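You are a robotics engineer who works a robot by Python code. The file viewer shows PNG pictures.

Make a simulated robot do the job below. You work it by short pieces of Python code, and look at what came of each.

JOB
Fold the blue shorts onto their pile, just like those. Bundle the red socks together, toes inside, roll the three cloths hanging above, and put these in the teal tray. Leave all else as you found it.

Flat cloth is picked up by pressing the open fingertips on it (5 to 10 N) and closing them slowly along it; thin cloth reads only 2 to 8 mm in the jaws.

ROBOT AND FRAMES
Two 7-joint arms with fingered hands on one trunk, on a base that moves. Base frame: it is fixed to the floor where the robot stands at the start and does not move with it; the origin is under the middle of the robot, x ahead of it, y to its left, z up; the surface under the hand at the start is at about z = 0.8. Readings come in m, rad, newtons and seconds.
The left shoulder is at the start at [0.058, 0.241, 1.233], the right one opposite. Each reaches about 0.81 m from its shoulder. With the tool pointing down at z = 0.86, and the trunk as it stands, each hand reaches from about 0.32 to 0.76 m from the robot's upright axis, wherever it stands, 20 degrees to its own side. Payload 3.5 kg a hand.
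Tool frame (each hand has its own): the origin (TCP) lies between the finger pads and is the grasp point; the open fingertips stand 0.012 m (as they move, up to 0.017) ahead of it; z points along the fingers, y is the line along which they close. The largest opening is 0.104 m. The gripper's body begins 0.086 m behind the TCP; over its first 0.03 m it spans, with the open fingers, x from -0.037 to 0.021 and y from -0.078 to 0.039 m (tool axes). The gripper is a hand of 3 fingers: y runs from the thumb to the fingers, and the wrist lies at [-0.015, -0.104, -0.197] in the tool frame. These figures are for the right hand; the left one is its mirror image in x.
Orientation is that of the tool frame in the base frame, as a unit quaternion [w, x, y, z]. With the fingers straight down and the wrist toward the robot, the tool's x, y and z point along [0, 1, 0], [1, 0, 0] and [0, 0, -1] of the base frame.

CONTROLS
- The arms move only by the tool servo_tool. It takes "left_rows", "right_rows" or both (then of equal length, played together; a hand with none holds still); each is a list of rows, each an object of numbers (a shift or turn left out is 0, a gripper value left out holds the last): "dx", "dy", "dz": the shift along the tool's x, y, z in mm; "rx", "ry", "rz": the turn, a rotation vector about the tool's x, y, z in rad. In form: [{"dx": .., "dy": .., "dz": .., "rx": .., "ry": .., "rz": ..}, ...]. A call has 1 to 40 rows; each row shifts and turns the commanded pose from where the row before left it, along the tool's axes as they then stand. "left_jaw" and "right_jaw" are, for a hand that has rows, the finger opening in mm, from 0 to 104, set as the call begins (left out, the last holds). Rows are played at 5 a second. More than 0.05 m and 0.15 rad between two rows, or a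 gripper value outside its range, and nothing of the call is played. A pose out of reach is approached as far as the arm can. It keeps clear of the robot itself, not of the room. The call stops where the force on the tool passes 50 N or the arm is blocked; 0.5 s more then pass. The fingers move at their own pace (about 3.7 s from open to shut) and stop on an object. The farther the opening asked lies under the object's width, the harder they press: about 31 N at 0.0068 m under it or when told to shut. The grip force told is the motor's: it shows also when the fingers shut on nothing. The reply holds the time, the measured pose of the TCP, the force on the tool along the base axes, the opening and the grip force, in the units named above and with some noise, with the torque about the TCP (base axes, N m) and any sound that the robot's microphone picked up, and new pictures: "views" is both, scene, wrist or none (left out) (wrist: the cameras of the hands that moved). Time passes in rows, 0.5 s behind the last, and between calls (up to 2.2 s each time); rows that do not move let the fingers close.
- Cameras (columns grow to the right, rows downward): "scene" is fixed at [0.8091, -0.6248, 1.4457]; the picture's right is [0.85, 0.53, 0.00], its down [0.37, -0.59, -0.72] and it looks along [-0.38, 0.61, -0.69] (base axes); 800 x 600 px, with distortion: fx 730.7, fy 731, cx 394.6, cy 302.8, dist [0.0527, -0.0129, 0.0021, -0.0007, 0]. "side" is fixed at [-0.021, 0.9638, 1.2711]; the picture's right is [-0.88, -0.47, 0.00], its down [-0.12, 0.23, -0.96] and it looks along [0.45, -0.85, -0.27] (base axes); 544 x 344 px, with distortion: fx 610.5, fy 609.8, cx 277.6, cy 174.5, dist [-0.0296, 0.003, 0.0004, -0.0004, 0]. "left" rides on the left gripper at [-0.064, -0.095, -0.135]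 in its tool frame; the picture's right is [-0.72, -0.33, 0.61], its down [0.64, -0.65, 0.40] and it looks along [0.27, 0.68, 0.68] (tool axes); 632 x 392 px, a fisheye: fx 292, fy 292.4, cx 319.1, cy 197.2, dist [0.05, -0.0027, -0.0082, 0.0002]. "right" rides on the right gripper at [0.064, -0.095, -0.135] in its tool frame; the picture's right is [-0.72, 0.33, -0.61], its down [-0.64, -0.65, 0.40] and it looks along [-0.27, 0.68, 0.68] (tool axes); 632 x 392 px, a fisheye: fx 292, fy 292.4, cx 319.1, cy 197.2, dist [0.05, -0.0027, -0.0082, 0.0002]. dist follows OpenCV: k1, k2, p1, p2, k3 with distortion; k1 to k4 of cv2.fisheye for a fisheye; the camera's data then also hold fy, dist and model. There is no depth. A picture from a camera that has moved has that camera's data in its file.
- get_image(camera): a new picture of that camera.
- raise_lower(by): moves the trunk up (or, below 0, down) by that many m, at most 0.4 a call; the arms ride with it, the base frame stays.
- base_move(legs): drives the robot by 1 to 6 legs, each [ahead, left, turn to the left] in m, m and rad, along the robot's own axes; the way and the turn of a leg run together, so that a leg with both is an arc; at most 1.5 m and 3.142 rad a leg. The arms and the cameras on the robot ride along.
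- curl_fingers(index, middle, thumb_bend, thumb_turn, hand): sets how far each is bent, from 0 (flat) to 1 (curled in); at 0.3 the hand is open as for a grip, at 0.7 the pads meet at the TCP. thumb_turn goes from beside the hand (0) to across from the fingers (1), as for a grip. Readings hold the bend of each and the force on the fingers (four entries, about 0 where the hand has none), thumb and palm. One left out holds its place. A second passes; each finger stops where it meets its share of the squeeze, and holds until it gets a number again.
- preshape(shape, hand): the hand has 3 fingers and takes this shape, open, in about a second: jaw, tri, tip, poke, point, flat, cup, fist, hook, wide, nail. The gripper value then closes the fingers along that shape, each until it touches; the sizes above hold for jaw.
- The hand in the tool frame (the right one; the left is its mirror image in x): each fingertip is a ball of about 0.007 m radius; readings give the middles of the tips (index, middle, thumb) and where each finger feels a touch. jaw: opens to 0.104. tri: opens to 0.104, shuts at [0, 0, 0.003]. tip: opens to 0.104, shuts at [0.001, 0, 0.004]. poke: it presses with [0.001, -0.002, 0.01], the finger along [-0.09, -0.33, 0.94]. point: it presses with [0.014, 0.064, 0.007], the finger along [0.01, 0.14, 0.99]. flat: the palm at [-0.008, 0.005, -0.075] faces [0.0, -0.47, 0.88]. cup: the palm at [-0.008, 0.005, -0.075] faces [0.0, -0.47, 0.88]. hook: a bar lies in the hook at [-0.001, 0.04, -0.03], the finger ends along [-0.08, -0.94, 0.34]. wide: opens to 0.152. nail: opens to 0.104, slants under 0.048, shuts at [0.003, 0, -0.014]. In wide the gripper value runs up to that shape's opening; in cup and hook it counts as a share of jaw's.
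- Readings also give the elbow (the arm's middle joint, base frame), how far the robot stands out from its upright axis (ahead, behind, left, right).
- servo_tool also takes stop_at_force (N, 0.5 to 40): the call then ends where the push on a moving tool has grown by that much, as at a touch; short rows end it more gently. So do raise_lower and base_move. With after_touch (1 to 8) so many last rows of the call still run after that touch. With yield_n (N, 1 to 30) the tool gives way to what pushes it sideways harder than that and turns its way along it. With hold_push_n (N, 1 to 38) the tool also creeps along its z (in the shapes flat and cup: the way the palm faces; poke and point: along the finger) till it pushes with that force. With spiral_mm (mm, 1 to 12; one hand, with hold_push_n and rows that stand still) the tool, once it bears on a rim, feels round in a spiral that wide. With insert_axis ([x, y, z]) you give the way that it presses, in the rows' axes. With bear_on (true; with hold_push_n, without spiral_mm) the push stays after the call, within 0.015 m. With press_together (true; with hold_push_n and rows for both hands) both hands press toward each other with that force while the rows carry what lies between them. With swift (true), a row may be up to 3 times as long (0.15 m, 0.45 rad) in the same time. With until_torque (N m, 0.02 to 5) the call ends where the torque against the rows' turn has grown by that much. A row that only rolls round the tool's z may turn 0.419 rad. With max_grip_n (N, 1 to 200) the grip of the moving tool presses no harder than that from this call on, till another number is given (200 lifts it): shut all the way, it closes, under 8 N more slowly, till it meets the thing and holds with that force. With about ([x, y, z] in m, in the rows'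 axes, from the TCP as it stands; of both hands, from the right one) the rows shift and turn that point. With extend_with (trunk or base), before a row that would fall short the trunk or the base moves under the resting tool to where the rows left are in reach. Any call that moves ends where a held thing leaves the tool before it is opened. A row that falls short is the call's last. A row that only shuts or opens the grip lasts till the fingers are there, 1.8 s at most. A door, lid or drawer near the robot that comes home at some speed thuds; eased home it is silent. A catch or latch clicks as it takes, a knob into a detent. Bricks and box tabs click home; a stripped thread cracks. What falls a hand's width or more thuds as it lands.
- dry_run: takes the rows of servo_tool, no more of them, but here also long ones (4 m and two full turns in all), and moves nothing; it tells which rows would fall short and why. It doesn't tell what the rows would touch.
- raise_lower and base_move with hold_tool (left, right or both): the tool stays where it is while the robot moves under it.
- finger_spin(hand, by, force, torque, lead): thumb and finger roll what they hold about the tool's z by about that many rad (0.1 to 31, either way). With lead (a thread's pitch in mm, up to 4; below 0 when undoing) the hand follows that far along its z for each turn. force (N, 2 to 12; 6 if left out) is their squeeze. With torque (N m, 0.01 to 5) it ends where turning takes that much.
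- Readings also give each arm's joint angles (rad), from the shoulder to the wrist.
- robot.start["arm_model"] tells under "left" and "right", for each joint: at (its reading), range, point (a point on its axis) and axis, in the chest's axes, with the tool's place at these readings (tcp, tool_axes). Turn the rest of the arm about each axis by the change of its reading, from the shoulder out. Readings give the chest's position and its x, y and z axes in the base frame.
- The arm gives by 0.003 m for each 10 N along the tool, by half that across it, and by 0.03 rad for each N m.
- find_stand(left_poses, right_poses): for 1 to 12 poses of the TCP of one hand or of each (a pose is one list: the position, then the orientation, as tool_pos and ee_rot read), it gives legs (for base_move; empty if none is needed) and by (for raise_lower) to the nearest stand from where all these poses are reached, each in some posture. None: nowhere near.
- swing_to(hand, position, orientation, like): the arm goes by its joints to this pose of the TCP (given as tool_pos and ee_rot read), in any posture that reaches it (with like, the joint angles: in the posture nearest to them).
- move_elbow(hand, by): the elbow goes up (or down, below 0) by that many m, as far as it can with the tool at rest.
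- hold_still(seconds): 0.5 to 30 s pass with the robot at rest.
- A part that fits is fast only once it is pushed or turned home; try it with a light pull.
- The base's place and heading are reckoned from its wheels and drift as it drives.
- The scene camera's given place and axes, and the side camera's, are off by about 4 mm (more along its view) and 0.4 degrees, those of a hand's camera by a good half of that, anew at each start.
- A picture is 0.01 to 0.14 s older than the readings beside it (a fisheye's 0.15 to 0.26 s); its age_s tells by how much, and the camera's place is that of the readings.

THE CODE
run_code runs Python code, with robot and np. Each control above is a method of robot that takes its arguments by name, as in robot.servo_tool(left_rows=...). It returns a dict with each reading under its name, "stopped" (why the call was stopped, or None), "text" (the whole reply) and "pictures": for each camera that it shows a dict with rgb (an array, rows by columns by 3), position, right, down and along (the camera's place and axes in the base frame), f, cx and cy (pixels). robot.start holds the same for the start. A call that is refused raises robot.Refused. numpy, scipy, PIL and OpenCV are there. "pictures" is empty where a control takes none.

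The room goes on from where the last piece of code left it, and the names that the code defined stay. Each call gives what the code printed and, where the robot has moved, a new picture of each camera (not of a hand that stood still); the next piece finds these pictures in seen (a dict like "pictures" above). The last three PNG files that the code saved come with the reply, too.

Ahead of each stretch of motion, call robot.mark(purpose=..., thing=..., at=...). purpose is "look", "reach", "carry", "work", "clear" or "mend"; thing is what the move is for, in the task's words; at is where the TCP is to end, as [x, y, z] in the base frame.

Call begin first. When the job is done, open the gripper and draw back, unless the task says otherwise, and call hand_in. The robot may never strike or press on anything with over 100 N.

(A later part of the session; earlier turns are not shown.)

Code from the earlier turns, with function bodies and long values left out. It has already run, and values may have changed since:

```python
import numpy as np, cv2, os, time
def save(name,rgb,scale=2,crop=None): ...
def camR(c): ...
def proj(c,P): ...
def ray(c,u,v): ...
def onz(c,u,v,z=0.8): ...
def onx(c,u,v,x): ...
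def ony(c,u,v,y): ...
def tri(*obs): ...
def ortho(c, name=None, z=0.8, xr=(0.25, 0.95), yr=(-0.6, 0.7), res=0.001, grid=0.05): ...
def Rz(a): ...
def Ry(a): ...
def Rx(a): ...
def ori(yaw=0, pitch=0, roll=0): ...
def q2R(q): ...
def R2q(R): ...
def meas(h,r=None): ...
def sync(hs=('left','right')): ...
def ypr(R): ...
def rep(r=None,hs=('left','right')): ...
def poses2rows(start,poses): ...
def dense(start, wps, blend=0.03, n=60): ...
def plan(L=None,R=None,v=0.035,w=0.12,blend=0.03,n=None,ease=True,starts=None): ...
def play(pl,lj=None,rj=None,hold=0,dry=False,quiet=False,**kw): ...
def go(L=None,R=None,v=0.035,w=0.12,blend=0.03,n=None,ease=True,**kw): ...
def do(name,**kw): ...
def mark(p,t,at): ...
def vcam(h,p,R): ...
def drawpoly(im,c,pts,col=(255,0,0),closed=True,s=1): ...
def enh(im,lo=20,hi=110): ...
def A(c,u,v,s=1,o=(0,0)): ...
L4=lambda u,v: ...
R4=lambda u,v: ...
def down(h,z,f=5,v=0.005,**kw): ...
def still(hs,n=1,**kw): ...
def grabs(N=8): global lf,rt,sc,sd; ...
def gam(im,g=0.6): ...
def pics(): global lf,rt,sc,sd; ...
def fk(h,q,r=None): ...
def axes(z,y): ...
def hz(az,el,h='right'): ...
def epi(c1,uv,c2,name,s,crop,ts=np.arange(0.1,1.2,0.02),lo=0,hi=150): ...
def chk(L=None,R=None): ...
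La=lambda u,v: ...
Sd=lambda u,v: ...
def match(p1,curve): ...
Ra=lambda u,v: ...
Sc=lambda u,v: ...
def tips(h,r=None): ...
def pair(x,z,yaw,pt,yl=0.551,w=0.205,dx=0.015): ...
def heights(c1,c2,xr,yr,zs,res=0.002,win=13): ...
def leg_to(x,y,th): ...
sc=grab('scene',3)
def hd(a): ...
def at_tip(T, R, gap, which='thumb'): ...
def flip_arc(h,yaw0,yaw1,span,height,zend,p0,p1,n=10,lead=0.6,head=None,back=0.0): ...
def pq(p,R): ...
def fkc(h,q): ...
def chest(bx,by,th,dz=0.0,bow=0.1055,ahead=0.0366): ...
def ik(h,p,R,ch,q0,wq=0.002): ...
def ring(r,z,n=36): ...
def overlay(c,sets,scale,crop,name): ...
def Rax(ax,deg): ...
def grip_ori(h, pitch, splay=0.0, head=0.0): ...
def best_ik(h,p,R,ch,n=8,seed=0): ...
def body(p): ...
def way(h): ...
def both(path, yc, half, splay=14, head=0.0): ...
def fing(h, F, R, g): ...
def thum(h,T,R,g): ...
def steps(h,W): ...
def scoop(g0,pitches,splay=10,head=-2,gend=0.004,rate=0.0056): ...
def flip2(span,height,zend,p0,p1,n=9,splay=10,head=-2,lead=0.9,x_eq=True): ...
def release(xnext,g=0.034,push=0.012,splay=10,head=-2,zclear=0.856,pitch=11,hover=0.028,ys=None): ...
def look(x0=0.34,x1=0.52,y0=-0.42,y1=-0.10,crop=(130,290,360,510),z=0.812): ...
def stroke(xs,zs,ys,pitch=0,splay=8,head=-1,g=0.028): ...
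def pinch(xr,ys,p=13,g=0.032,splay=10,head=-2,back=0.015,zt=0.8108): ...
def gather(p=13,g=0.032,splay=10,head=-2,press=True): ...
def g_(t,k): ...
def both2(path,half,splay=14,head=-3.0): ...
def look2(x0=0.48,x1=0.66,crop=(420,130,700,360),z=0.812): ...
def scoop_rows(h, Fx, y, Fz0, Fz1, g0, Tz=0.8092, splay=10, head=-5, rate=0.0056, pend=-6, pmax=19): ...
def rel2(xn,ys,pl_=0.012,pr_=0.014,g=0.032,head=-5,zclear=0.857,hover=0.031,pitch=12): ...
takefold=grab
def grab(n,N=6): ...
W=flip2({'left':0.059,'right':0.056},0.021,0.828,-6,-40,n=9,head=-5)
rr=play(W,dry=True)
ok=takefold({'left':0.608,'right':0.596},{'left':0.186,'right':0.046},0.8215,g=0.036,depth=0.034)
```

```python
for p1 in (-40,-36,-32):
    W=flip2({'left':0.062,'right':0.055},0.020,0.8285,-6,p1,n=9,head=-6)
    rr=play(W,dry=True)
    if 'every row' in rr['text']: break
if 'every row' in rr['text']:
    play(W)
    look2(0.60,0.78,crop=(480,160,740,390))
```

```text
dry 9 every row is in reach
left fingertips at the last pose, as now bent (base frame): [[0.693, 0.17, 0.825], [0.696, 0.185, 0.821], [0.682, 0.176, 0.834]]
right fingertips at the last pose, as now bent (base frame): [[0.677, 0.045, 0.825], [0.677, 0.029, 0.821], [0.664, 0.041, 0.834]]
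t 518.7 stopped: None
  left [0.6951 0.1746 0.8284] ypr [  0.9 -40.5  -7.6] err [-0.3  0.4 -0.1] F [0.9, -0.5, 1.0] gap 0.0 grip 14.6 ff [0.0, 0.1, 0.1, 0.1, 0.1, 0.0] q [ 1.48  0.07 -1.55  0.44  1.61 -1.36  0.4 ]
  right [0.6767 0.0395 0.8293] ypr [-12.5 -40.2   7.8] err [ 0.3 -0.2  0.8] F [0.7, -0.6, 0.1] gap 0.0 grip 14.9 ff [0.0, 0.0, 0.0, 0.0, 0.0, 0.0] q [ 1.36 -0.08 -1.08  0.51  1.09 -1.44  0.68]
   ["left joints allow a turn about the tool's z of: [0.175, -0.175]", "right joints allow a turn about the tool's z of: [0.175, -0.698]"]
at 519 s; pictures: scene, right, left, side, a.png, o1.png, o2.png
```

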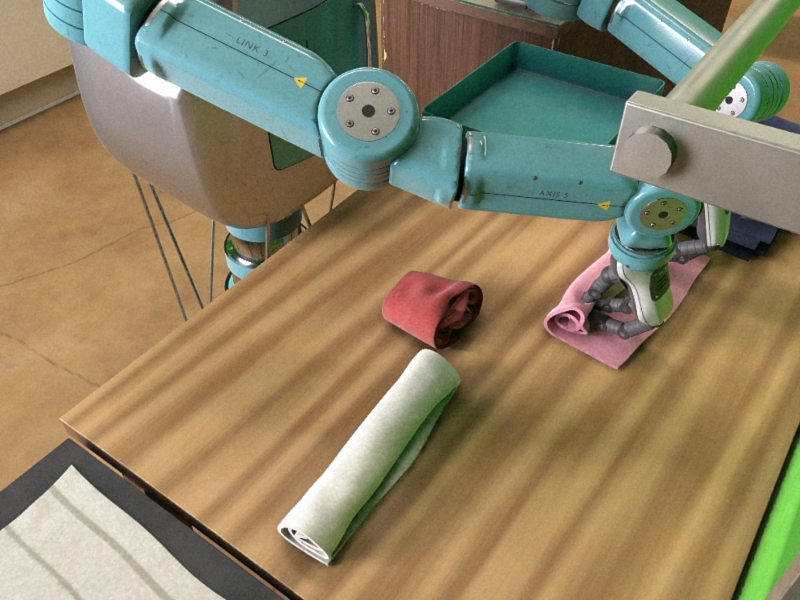

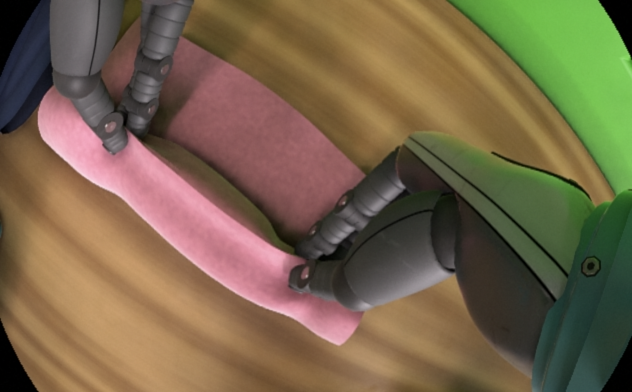

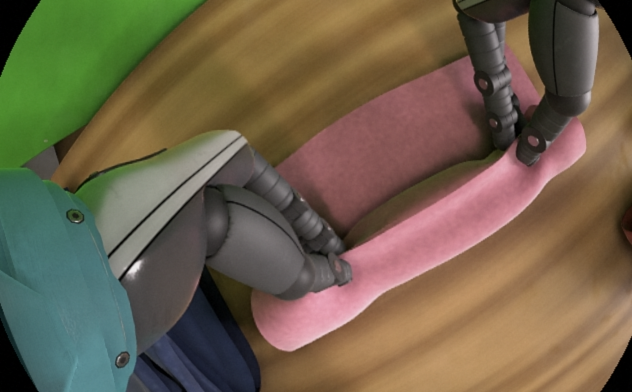

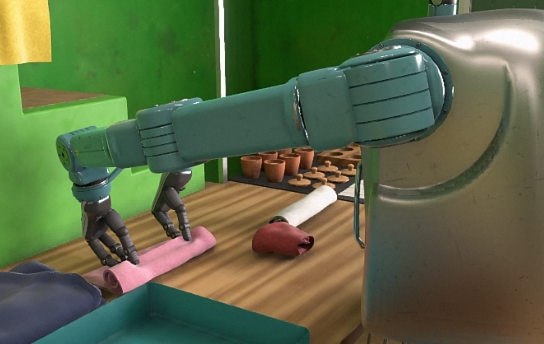

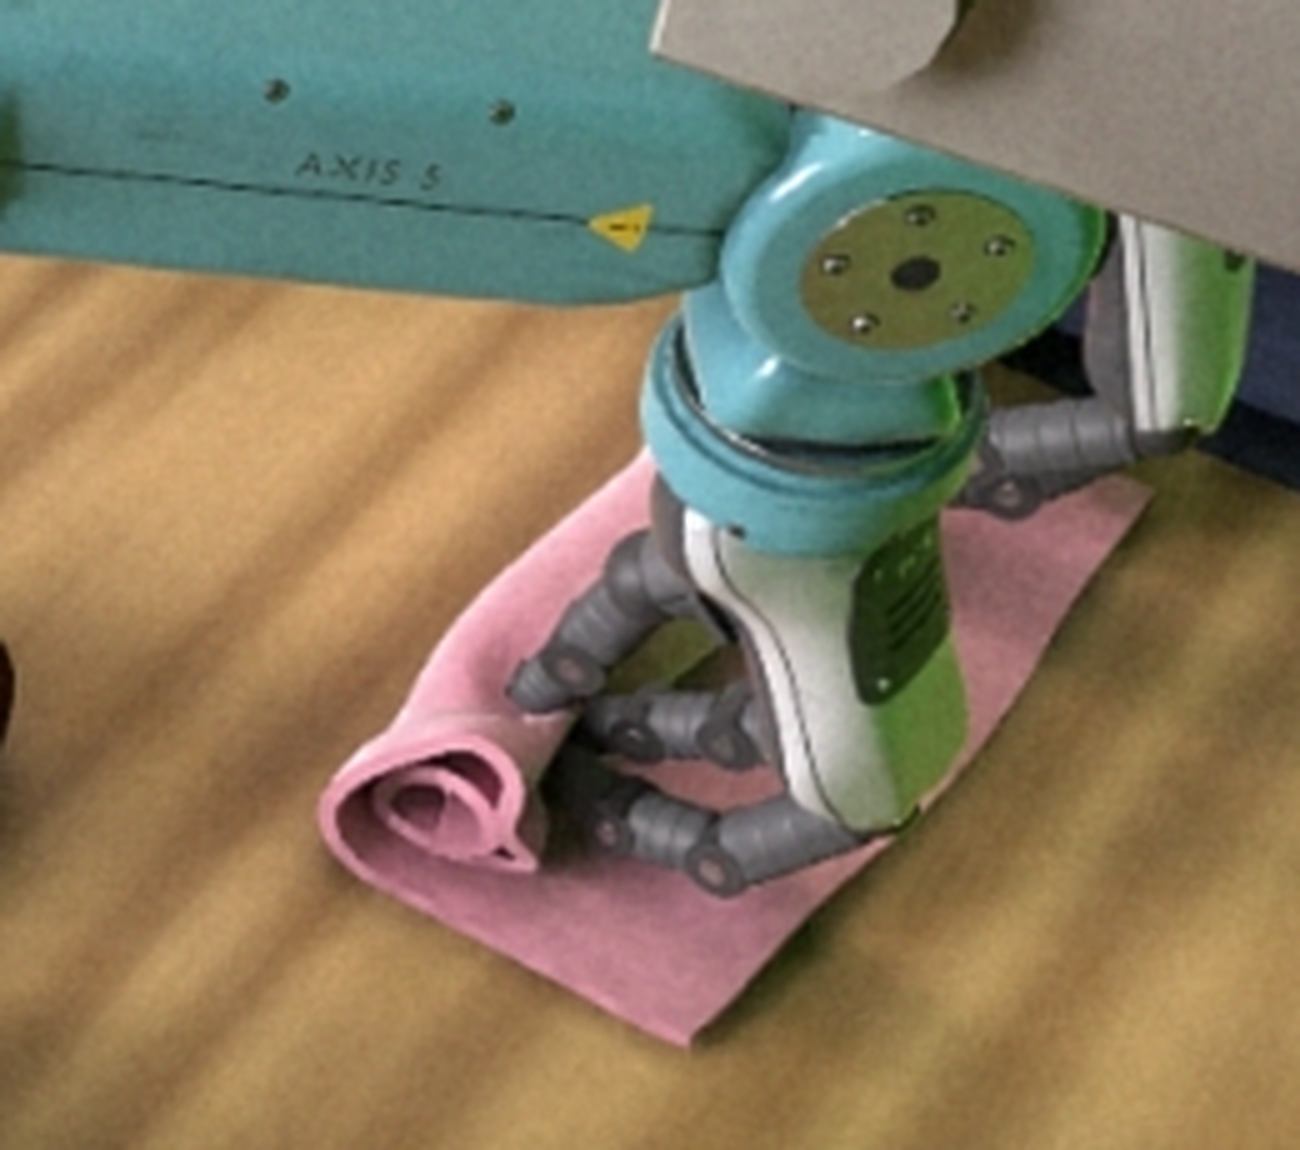

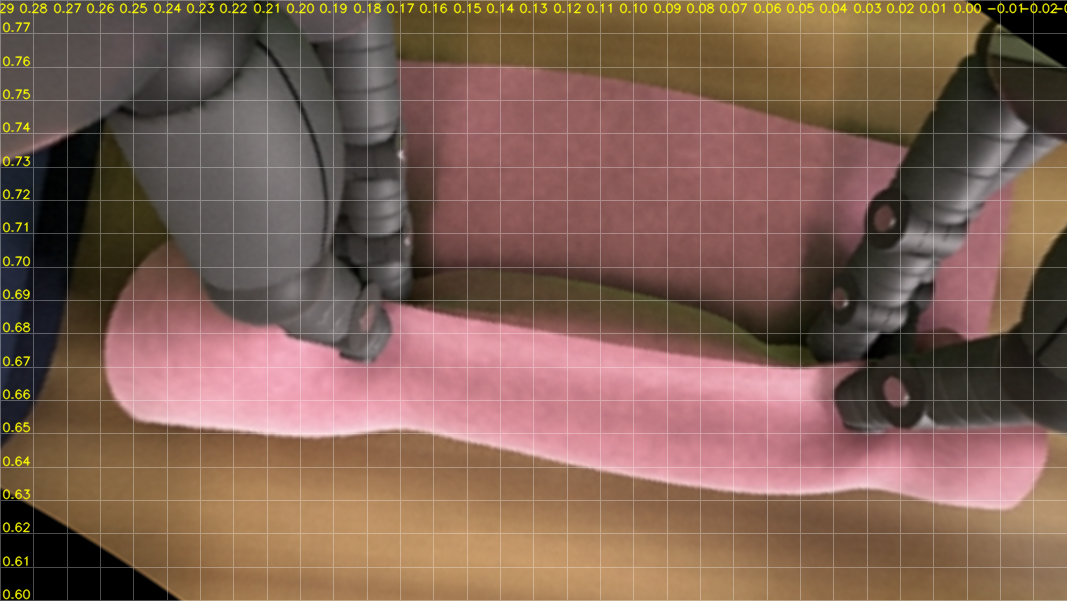

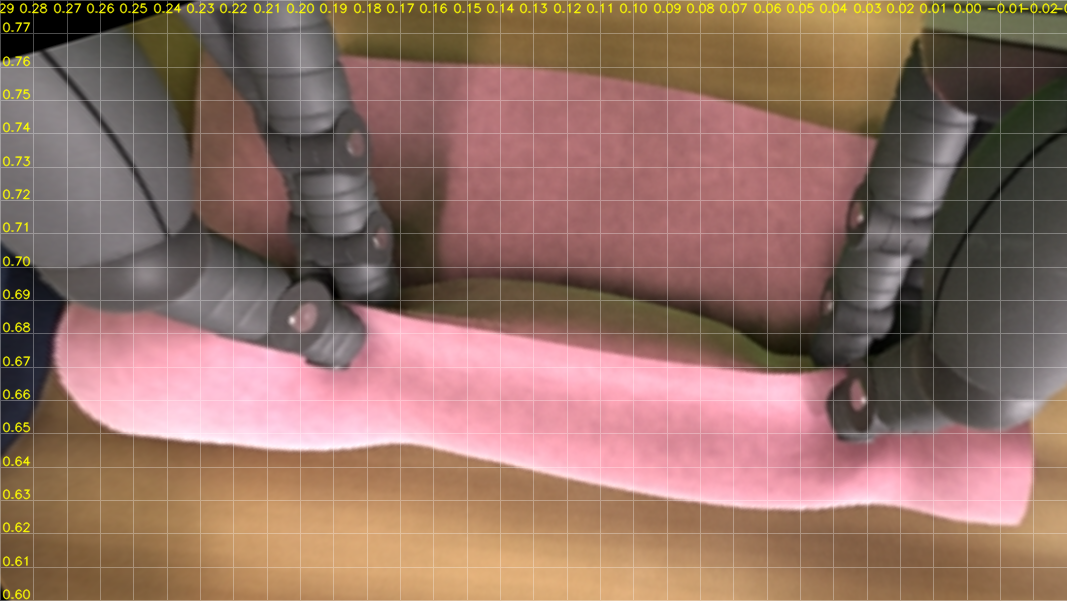

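```python
rel2({'left':0.636,'right':0.620},{'left':0.178,'right':0.040},0.018,0.020,g=0.036,head=-7,pitch=18,zclear=0.863,hover=0.036)
look2(0.60,0.78,crop=(480,160,740,390))
```

```text
dry 13 every row is in reach
left fingertips at the last pose, as now bent (base frame): [[0.661, 0.172, 0.854], [0.665, 0.186, 0.852], [0.649, 0.178, 0.848]]
right fingertips at the last pose, as now bent (base frame): [[0.647, 0.041, 0.854], [0.648, 0.025, 0.854], [0.632, 0.038, 0.848]]
t 521.8 stopped: None
  left [0.66   0.1763 0.8565] ypr [-10.2  18.5  -9.5] err [0.3 0.7 0.2] F [1.1, 0.3, 0.4] gap 0.037 grip 0.0 ff [0.1, 0.1, 0.1, 0.0, 0.0, 0.1] q [ 1.32  0.75 -1.68  1.97  0.13 -1.    1.66]
  right [0.6437 0.0358 0.856 ] ypr [-4.  18.5  9.4] err [ 0.1 -0.8 -0.3] F [-0.6, -0.1, 0.5] gap 0.0363 grip 0.0 ff [0.1, 0.0, 0.0, 0.0, 0.1, 0.0] q [ 1.04  0.4  -1.38  1.88 -0.   -1.4   1.55]
   ["left joints allow a turn about the tool's z of: [5.934, -2.094]", "right joints allow a turn about the tool's z of: [1.396, -1.571]"]
at 522 s; pictures: scene, right, left, side, a.png, o1.png, o2.png
```

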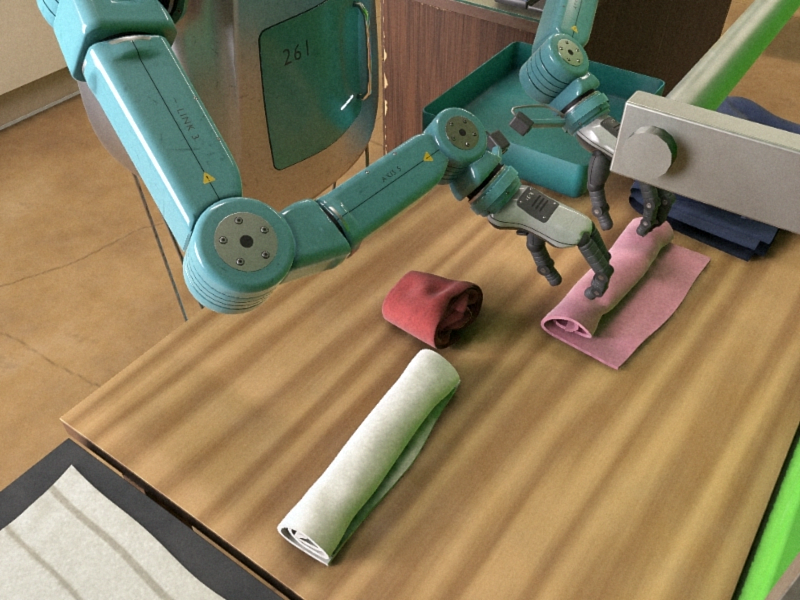

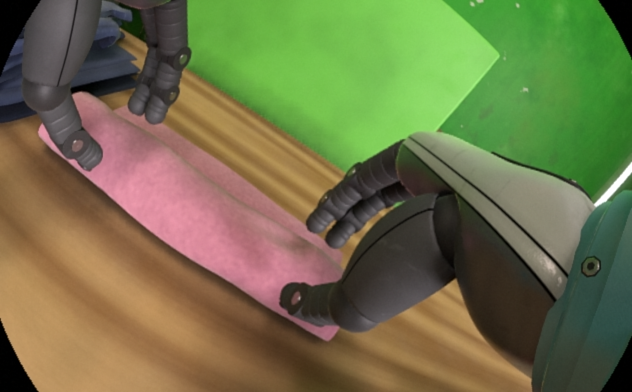

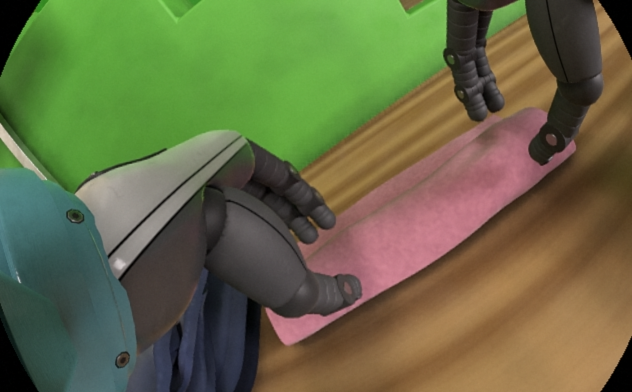

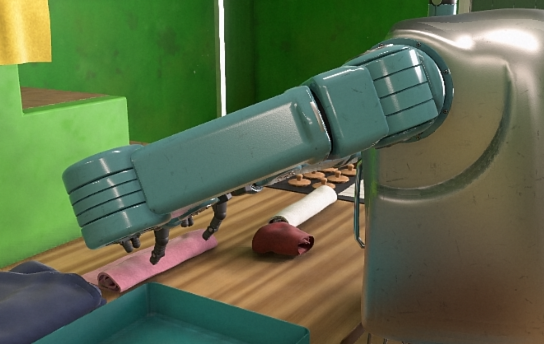

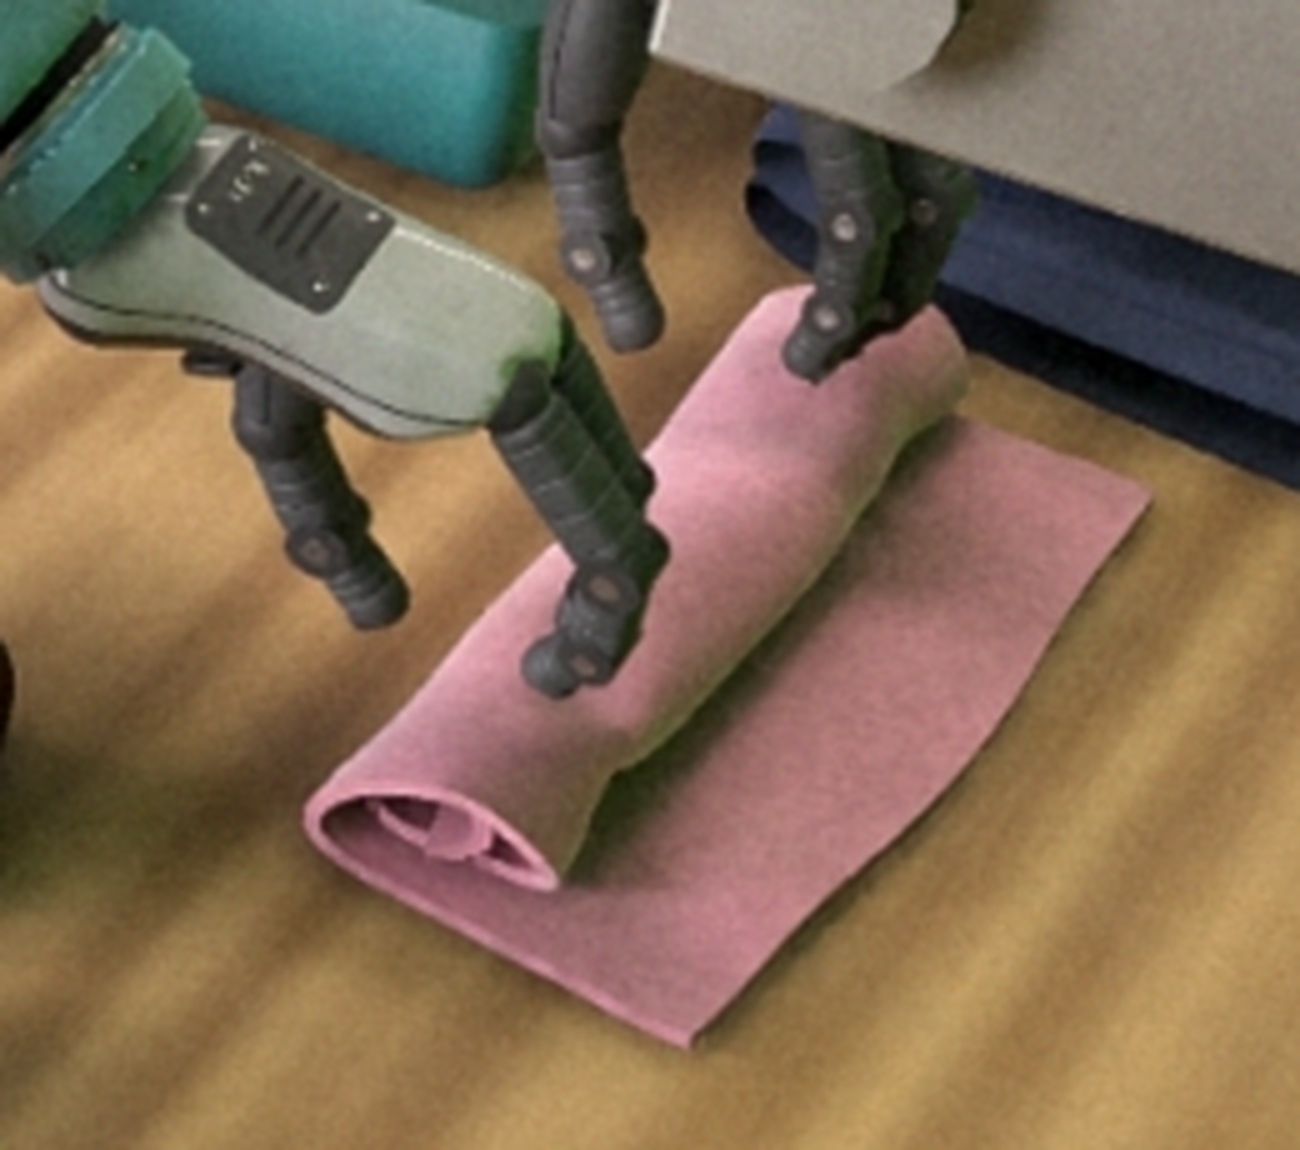

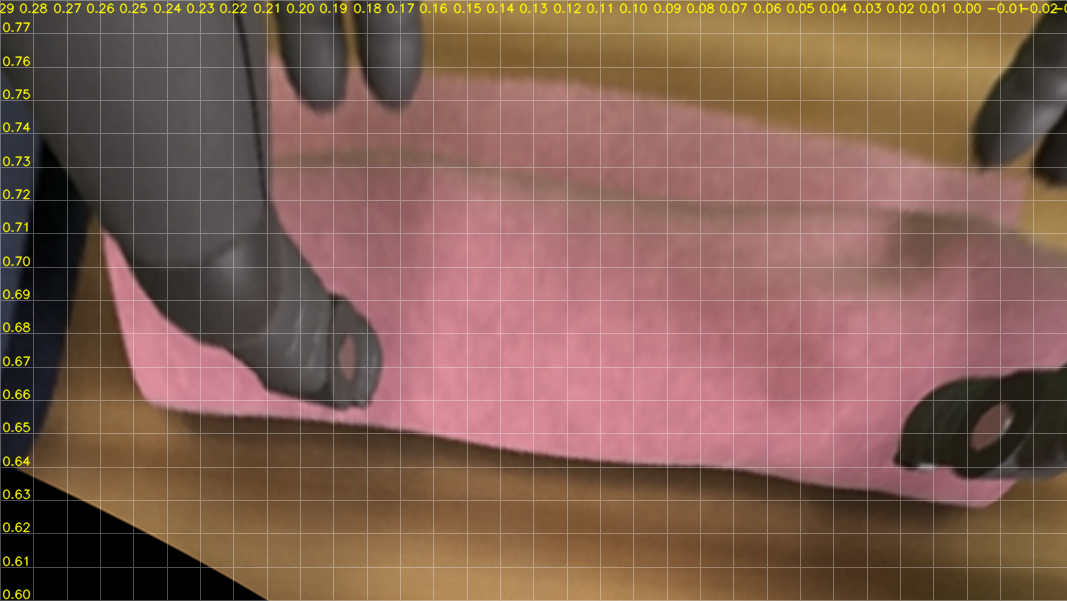

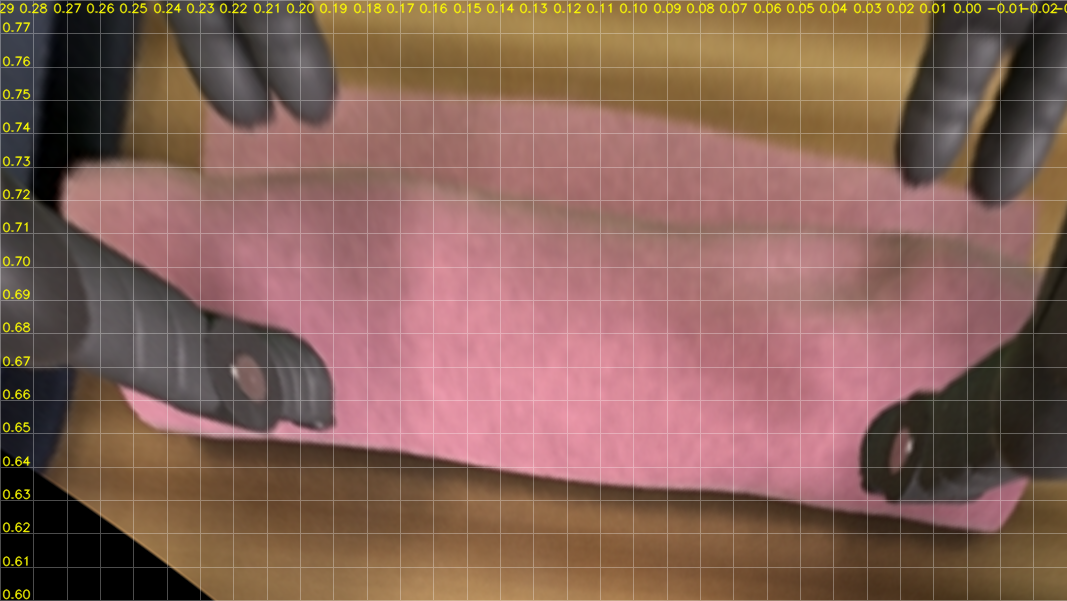

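```python
ok=takefold({'left':0.649,'right':0.631},{'left':0.180,'right':0.042},0.8238,g=0.038,depth=0.037,head=-7,span=0.08)
print(ok)
look2(0.62,0.80,crop=(480,160,740,390))
```

```text
dry 16 every row is in reach
left fingertips at the last pose, as now bent (base frame): [[0.701, 0.164, 0.825], [0.703, 0.181, 0.822], [0.651, 0.176, 0.83]]
right fingertips at the last pose, as now bent (base frame): [[0.684, 0.043, 0.825], [0.682, 0.027, 0.822], [0.633, 0.043, 0.831]]
t 523.2 stopped: None
  left [0.6599 0.176  0.8215] ypr [-10.2  18.6  -9.6] err [-0.   0.1  0.9] F [-0.8, 0.9, 2.8] gap 0.0385 grip 0.0 ff [0.1, 0.1, 0.1, 0.0, 0.0, 0.0] q [ 1.26  0.72 -1.71  1.89  0.04 -0.95  1.72]
  right [0.6418 0.042  0.8208] ypr [-3.5 18.3  9.4] err [-0.5  0.6  0.2] F [-1.0, 0.3, 1.5] gap 0.0385 grip 0.1 ff [0.0, 0.1, 0.0, 0.1, 0.1, 0.1] q [ 1.    0.38 -1.43  1.79 -0.06 -1.33  1.6 ]
   ["left joints allow a turn about the tool's z of: [5.934, -2.269]", "right joints allow a turn about the tool's z of: [1.571, -6.283]"]
left [[0.6847, 0.1665, 0.827], [0.6873, 0.1827, 0.8239], [0.6353, 0.178, 0.8103]]
right [[0.6686, 0.0454, 0.8258], [0.6668, 0.0297, 0.8236], [0.6178, 0.0458, 0.8094]]
t 526.0 stopped: None
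  left [0.6775 0.1735 0.8308] ypr [-6.2 -6.2 -9.9] err [ 0.1 -0.3  0. ] F [1.7, 0.8, 2.2] gap 0.0019 grip 15.0 ff [0.0, 0.0, 0.1, 0.1, 0.1, 0.0] q [ 1.53  0.58 -1.78  1.6   0.92 -0.88  1.27]
  right [0.6591 0.0396 0.8307] ypr [-7.9 -6.1  9.9] err [-0.7  0.3 -0.1] F [0.4, -0.1, 0.4] gap 0.0 grip 14.9 ff [0.1, 0.1, 0.1, 0.0, 0.0, 0.0] q [ 1.14  0.32 -1.26  1.56  0.56 -1.33  1.32]
   ["left joints allow a turn about the tool's z of: [0.524, -1.92]", "right joints allow a turn about the tool's z of: [1.396, -1.92]"]
left [[0.6799, 0.1657, 0.8274], [0.6866, 0.1817, 0.8256], [0.6645, 0.1746, 0.8289]] 0.019
right [[0.6584, 0.05, 0.8297], [0.6597, 0.0277, 0.8245], [0.6402, 0.0432, 0.829]] 0.0194
True
at 526 s; pictures: scene, right, left, side, a.png, o1.png, o2.png
```

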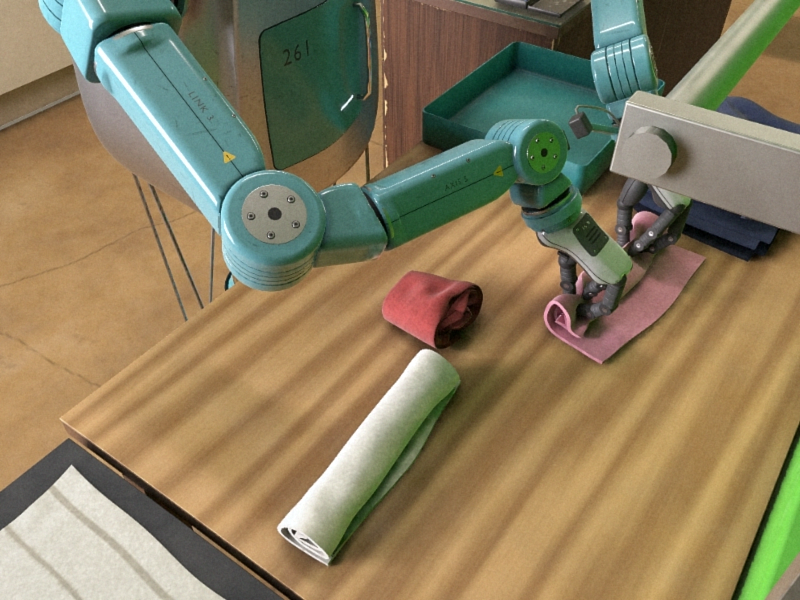

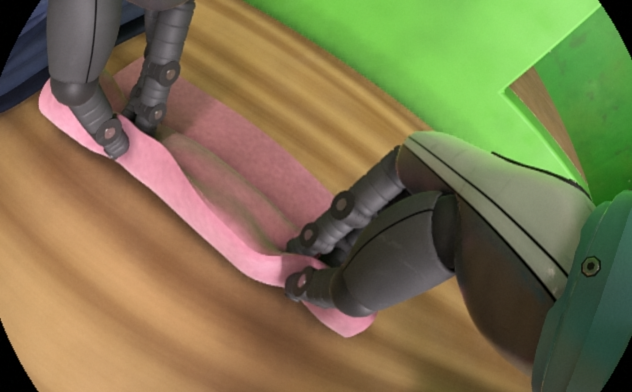

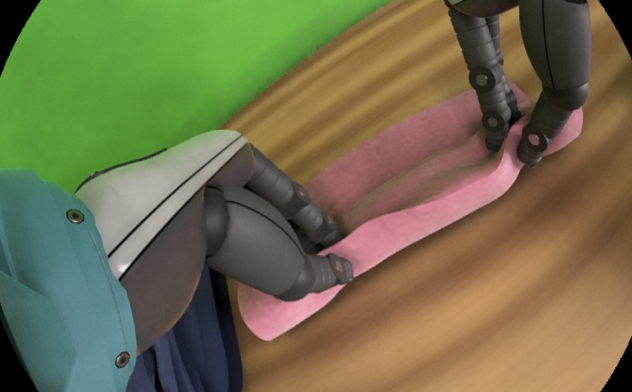

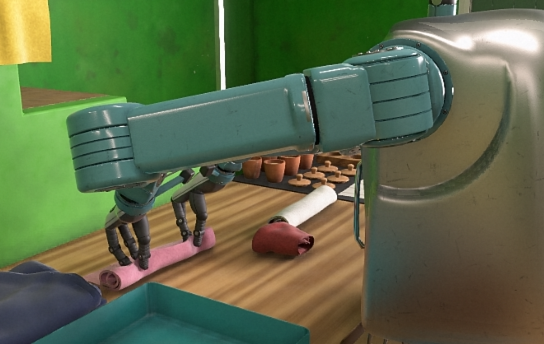

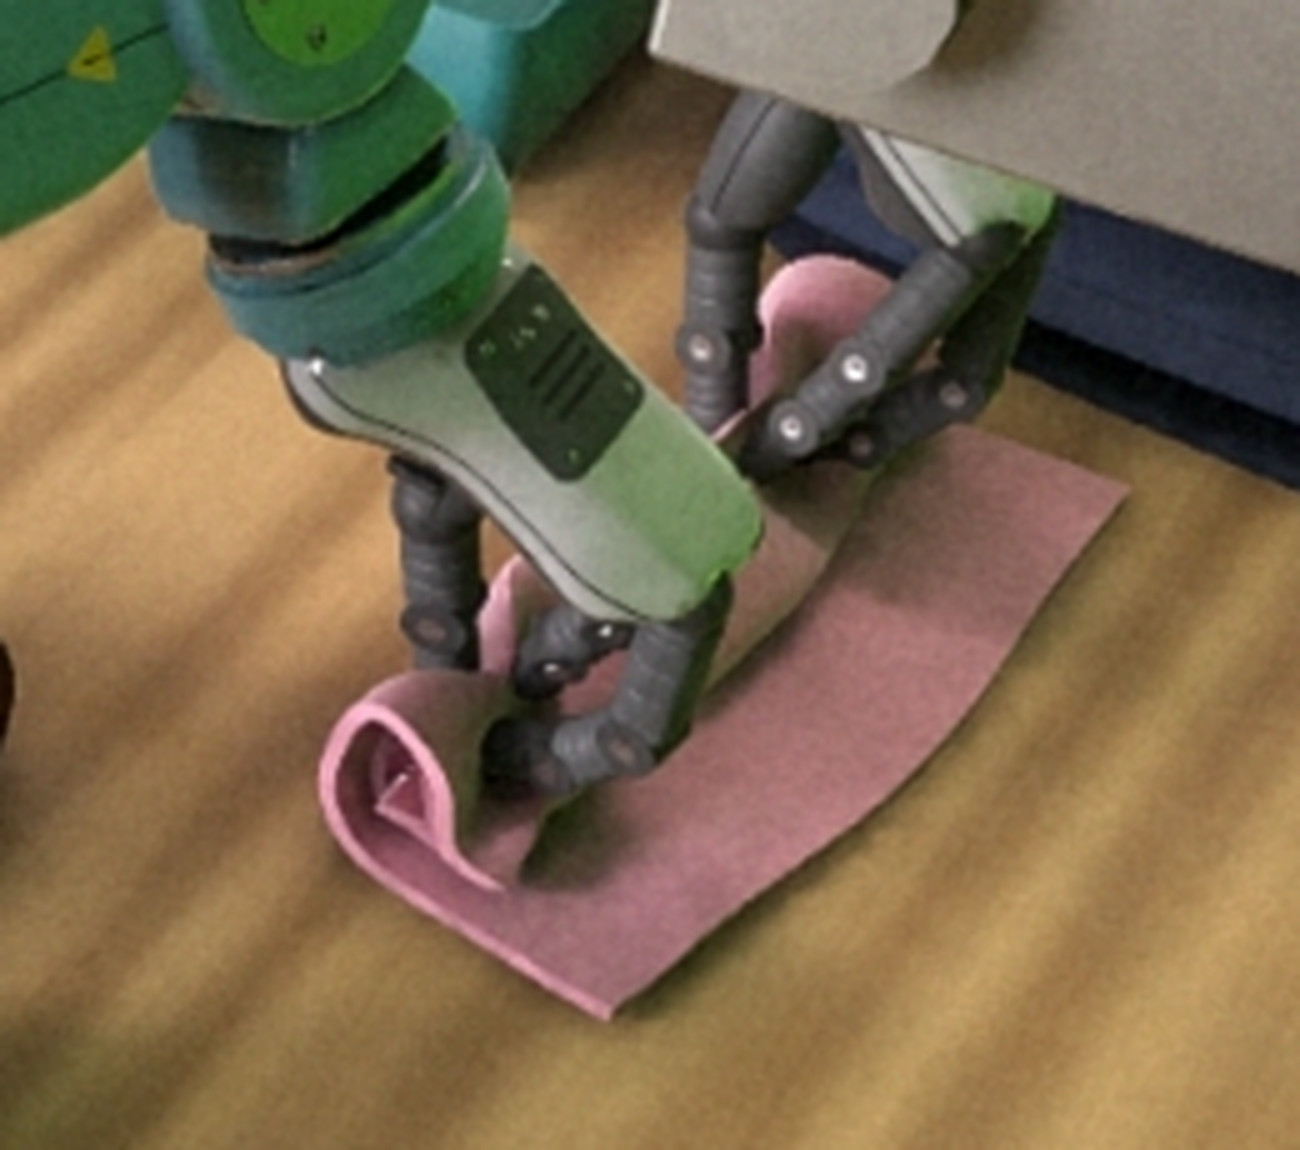

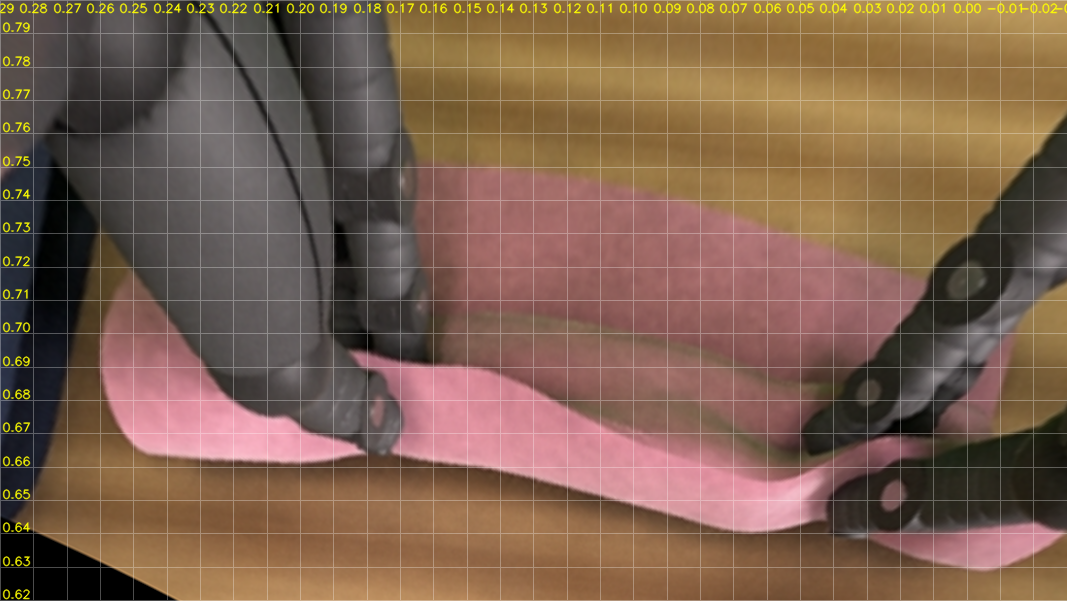

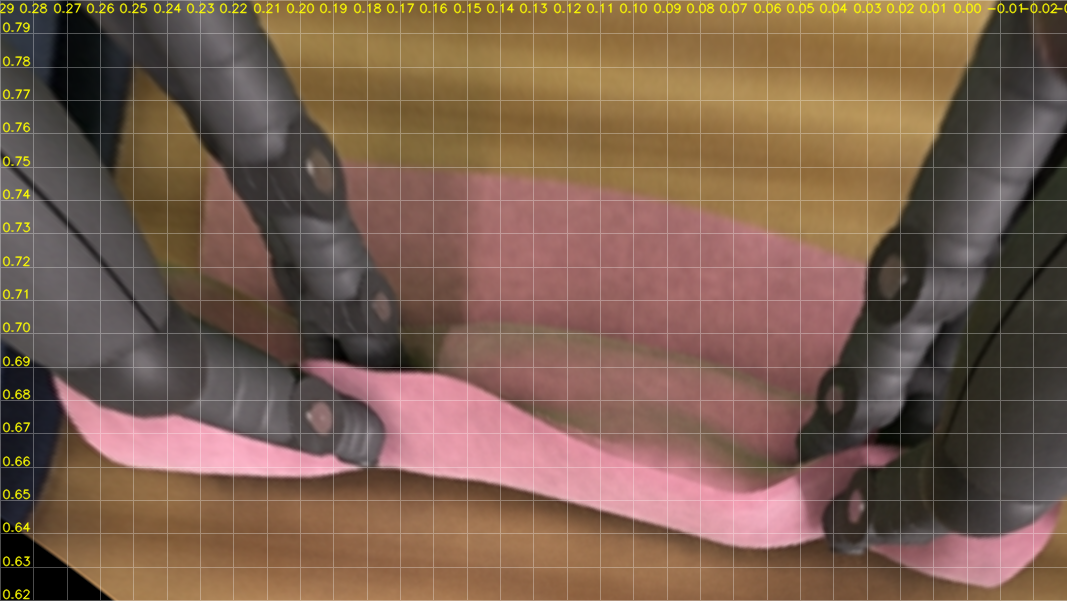

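```python
for p1 in (-28,-26,-24,-22):
    W=flip2({'left':0.072,'right':0.068},0.018,0.828,-6,p1,n=9,head=-9)
    rr=play(W,dry=True)
    if 'every row' in rr['text']: break
print(p1)
if 'every row' in rr['text']:
    play(W)
    look2(0.64,0.82,crop=(500,180,760,410))
```

```text
dry 9 left hand would fall short: row 9 (row 9: the arm is stretched; short by 0.004 m and 0.0 rad; the last pose is in reach with the trunk moved by -0.1 m; with extend_with the robot looks for a place from which the rows are in reach)
left fingertips at the last pose, as now bent (base frame): [[0.749, 0.155, 0.823], [0.755, 0.172, 0.819], [0.736, 0.163, 0.831]]
right fingertips at the last pose, as now bent (base frame): [[0.726, 0.04, 0.828], [0.724, 0.018, 0.821], [0.708, 0.033, 0.833]]
dry 9 every row is in reach
left fingertips at the last pose, as now bent (base frame): [[0.75, 0.154, 0.823], [0.755, 0.172, 0.819], [0.735, 0.163, 0.83]]
right fingertips at the last pose, as now bent (base frame): [[0.726, 0.04, 0.828], [0.725, 0.018, 0.821], [0.708, 0.033, 0.833]]
-26
t 528.5 stopped: None
  left [0.7477 0.1617 0.8282] ypr [ -4.6 -26.2  -9.1] err [-0.9 -0.5  0.2] F [0.8, 0.3, 1.6] gap 0.0004 grip 15.5 ff [0.0, 0.1, 0.0, 0.0, 0.0, 0.0] q [ 1.5   0.02 -1.61  0.37  1.63 -1.12  0.29]
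  right [0.7267 0.0295 0.8289] ypr [-13.4 -26.4   9.2] err [0.4 0.5 0.9] F [0.9, -0.9, 2.3] gap 0.0 grip 14.3 ff [0.1, 0.1, 0.0, 0.0, 0.1, 0.0] q [ 1.34 -0.03 -1.1   0.61  0.96 -1.27  0.78]
   ["left joints allow a turn about the tool's z of: [0.0, -0.175]", "right joints allow a turn about the tool's z of: [0.175, -0.698]"]
at 528 s; pictures: scene, right, left, side, a.png, o1.png, o2.png
```

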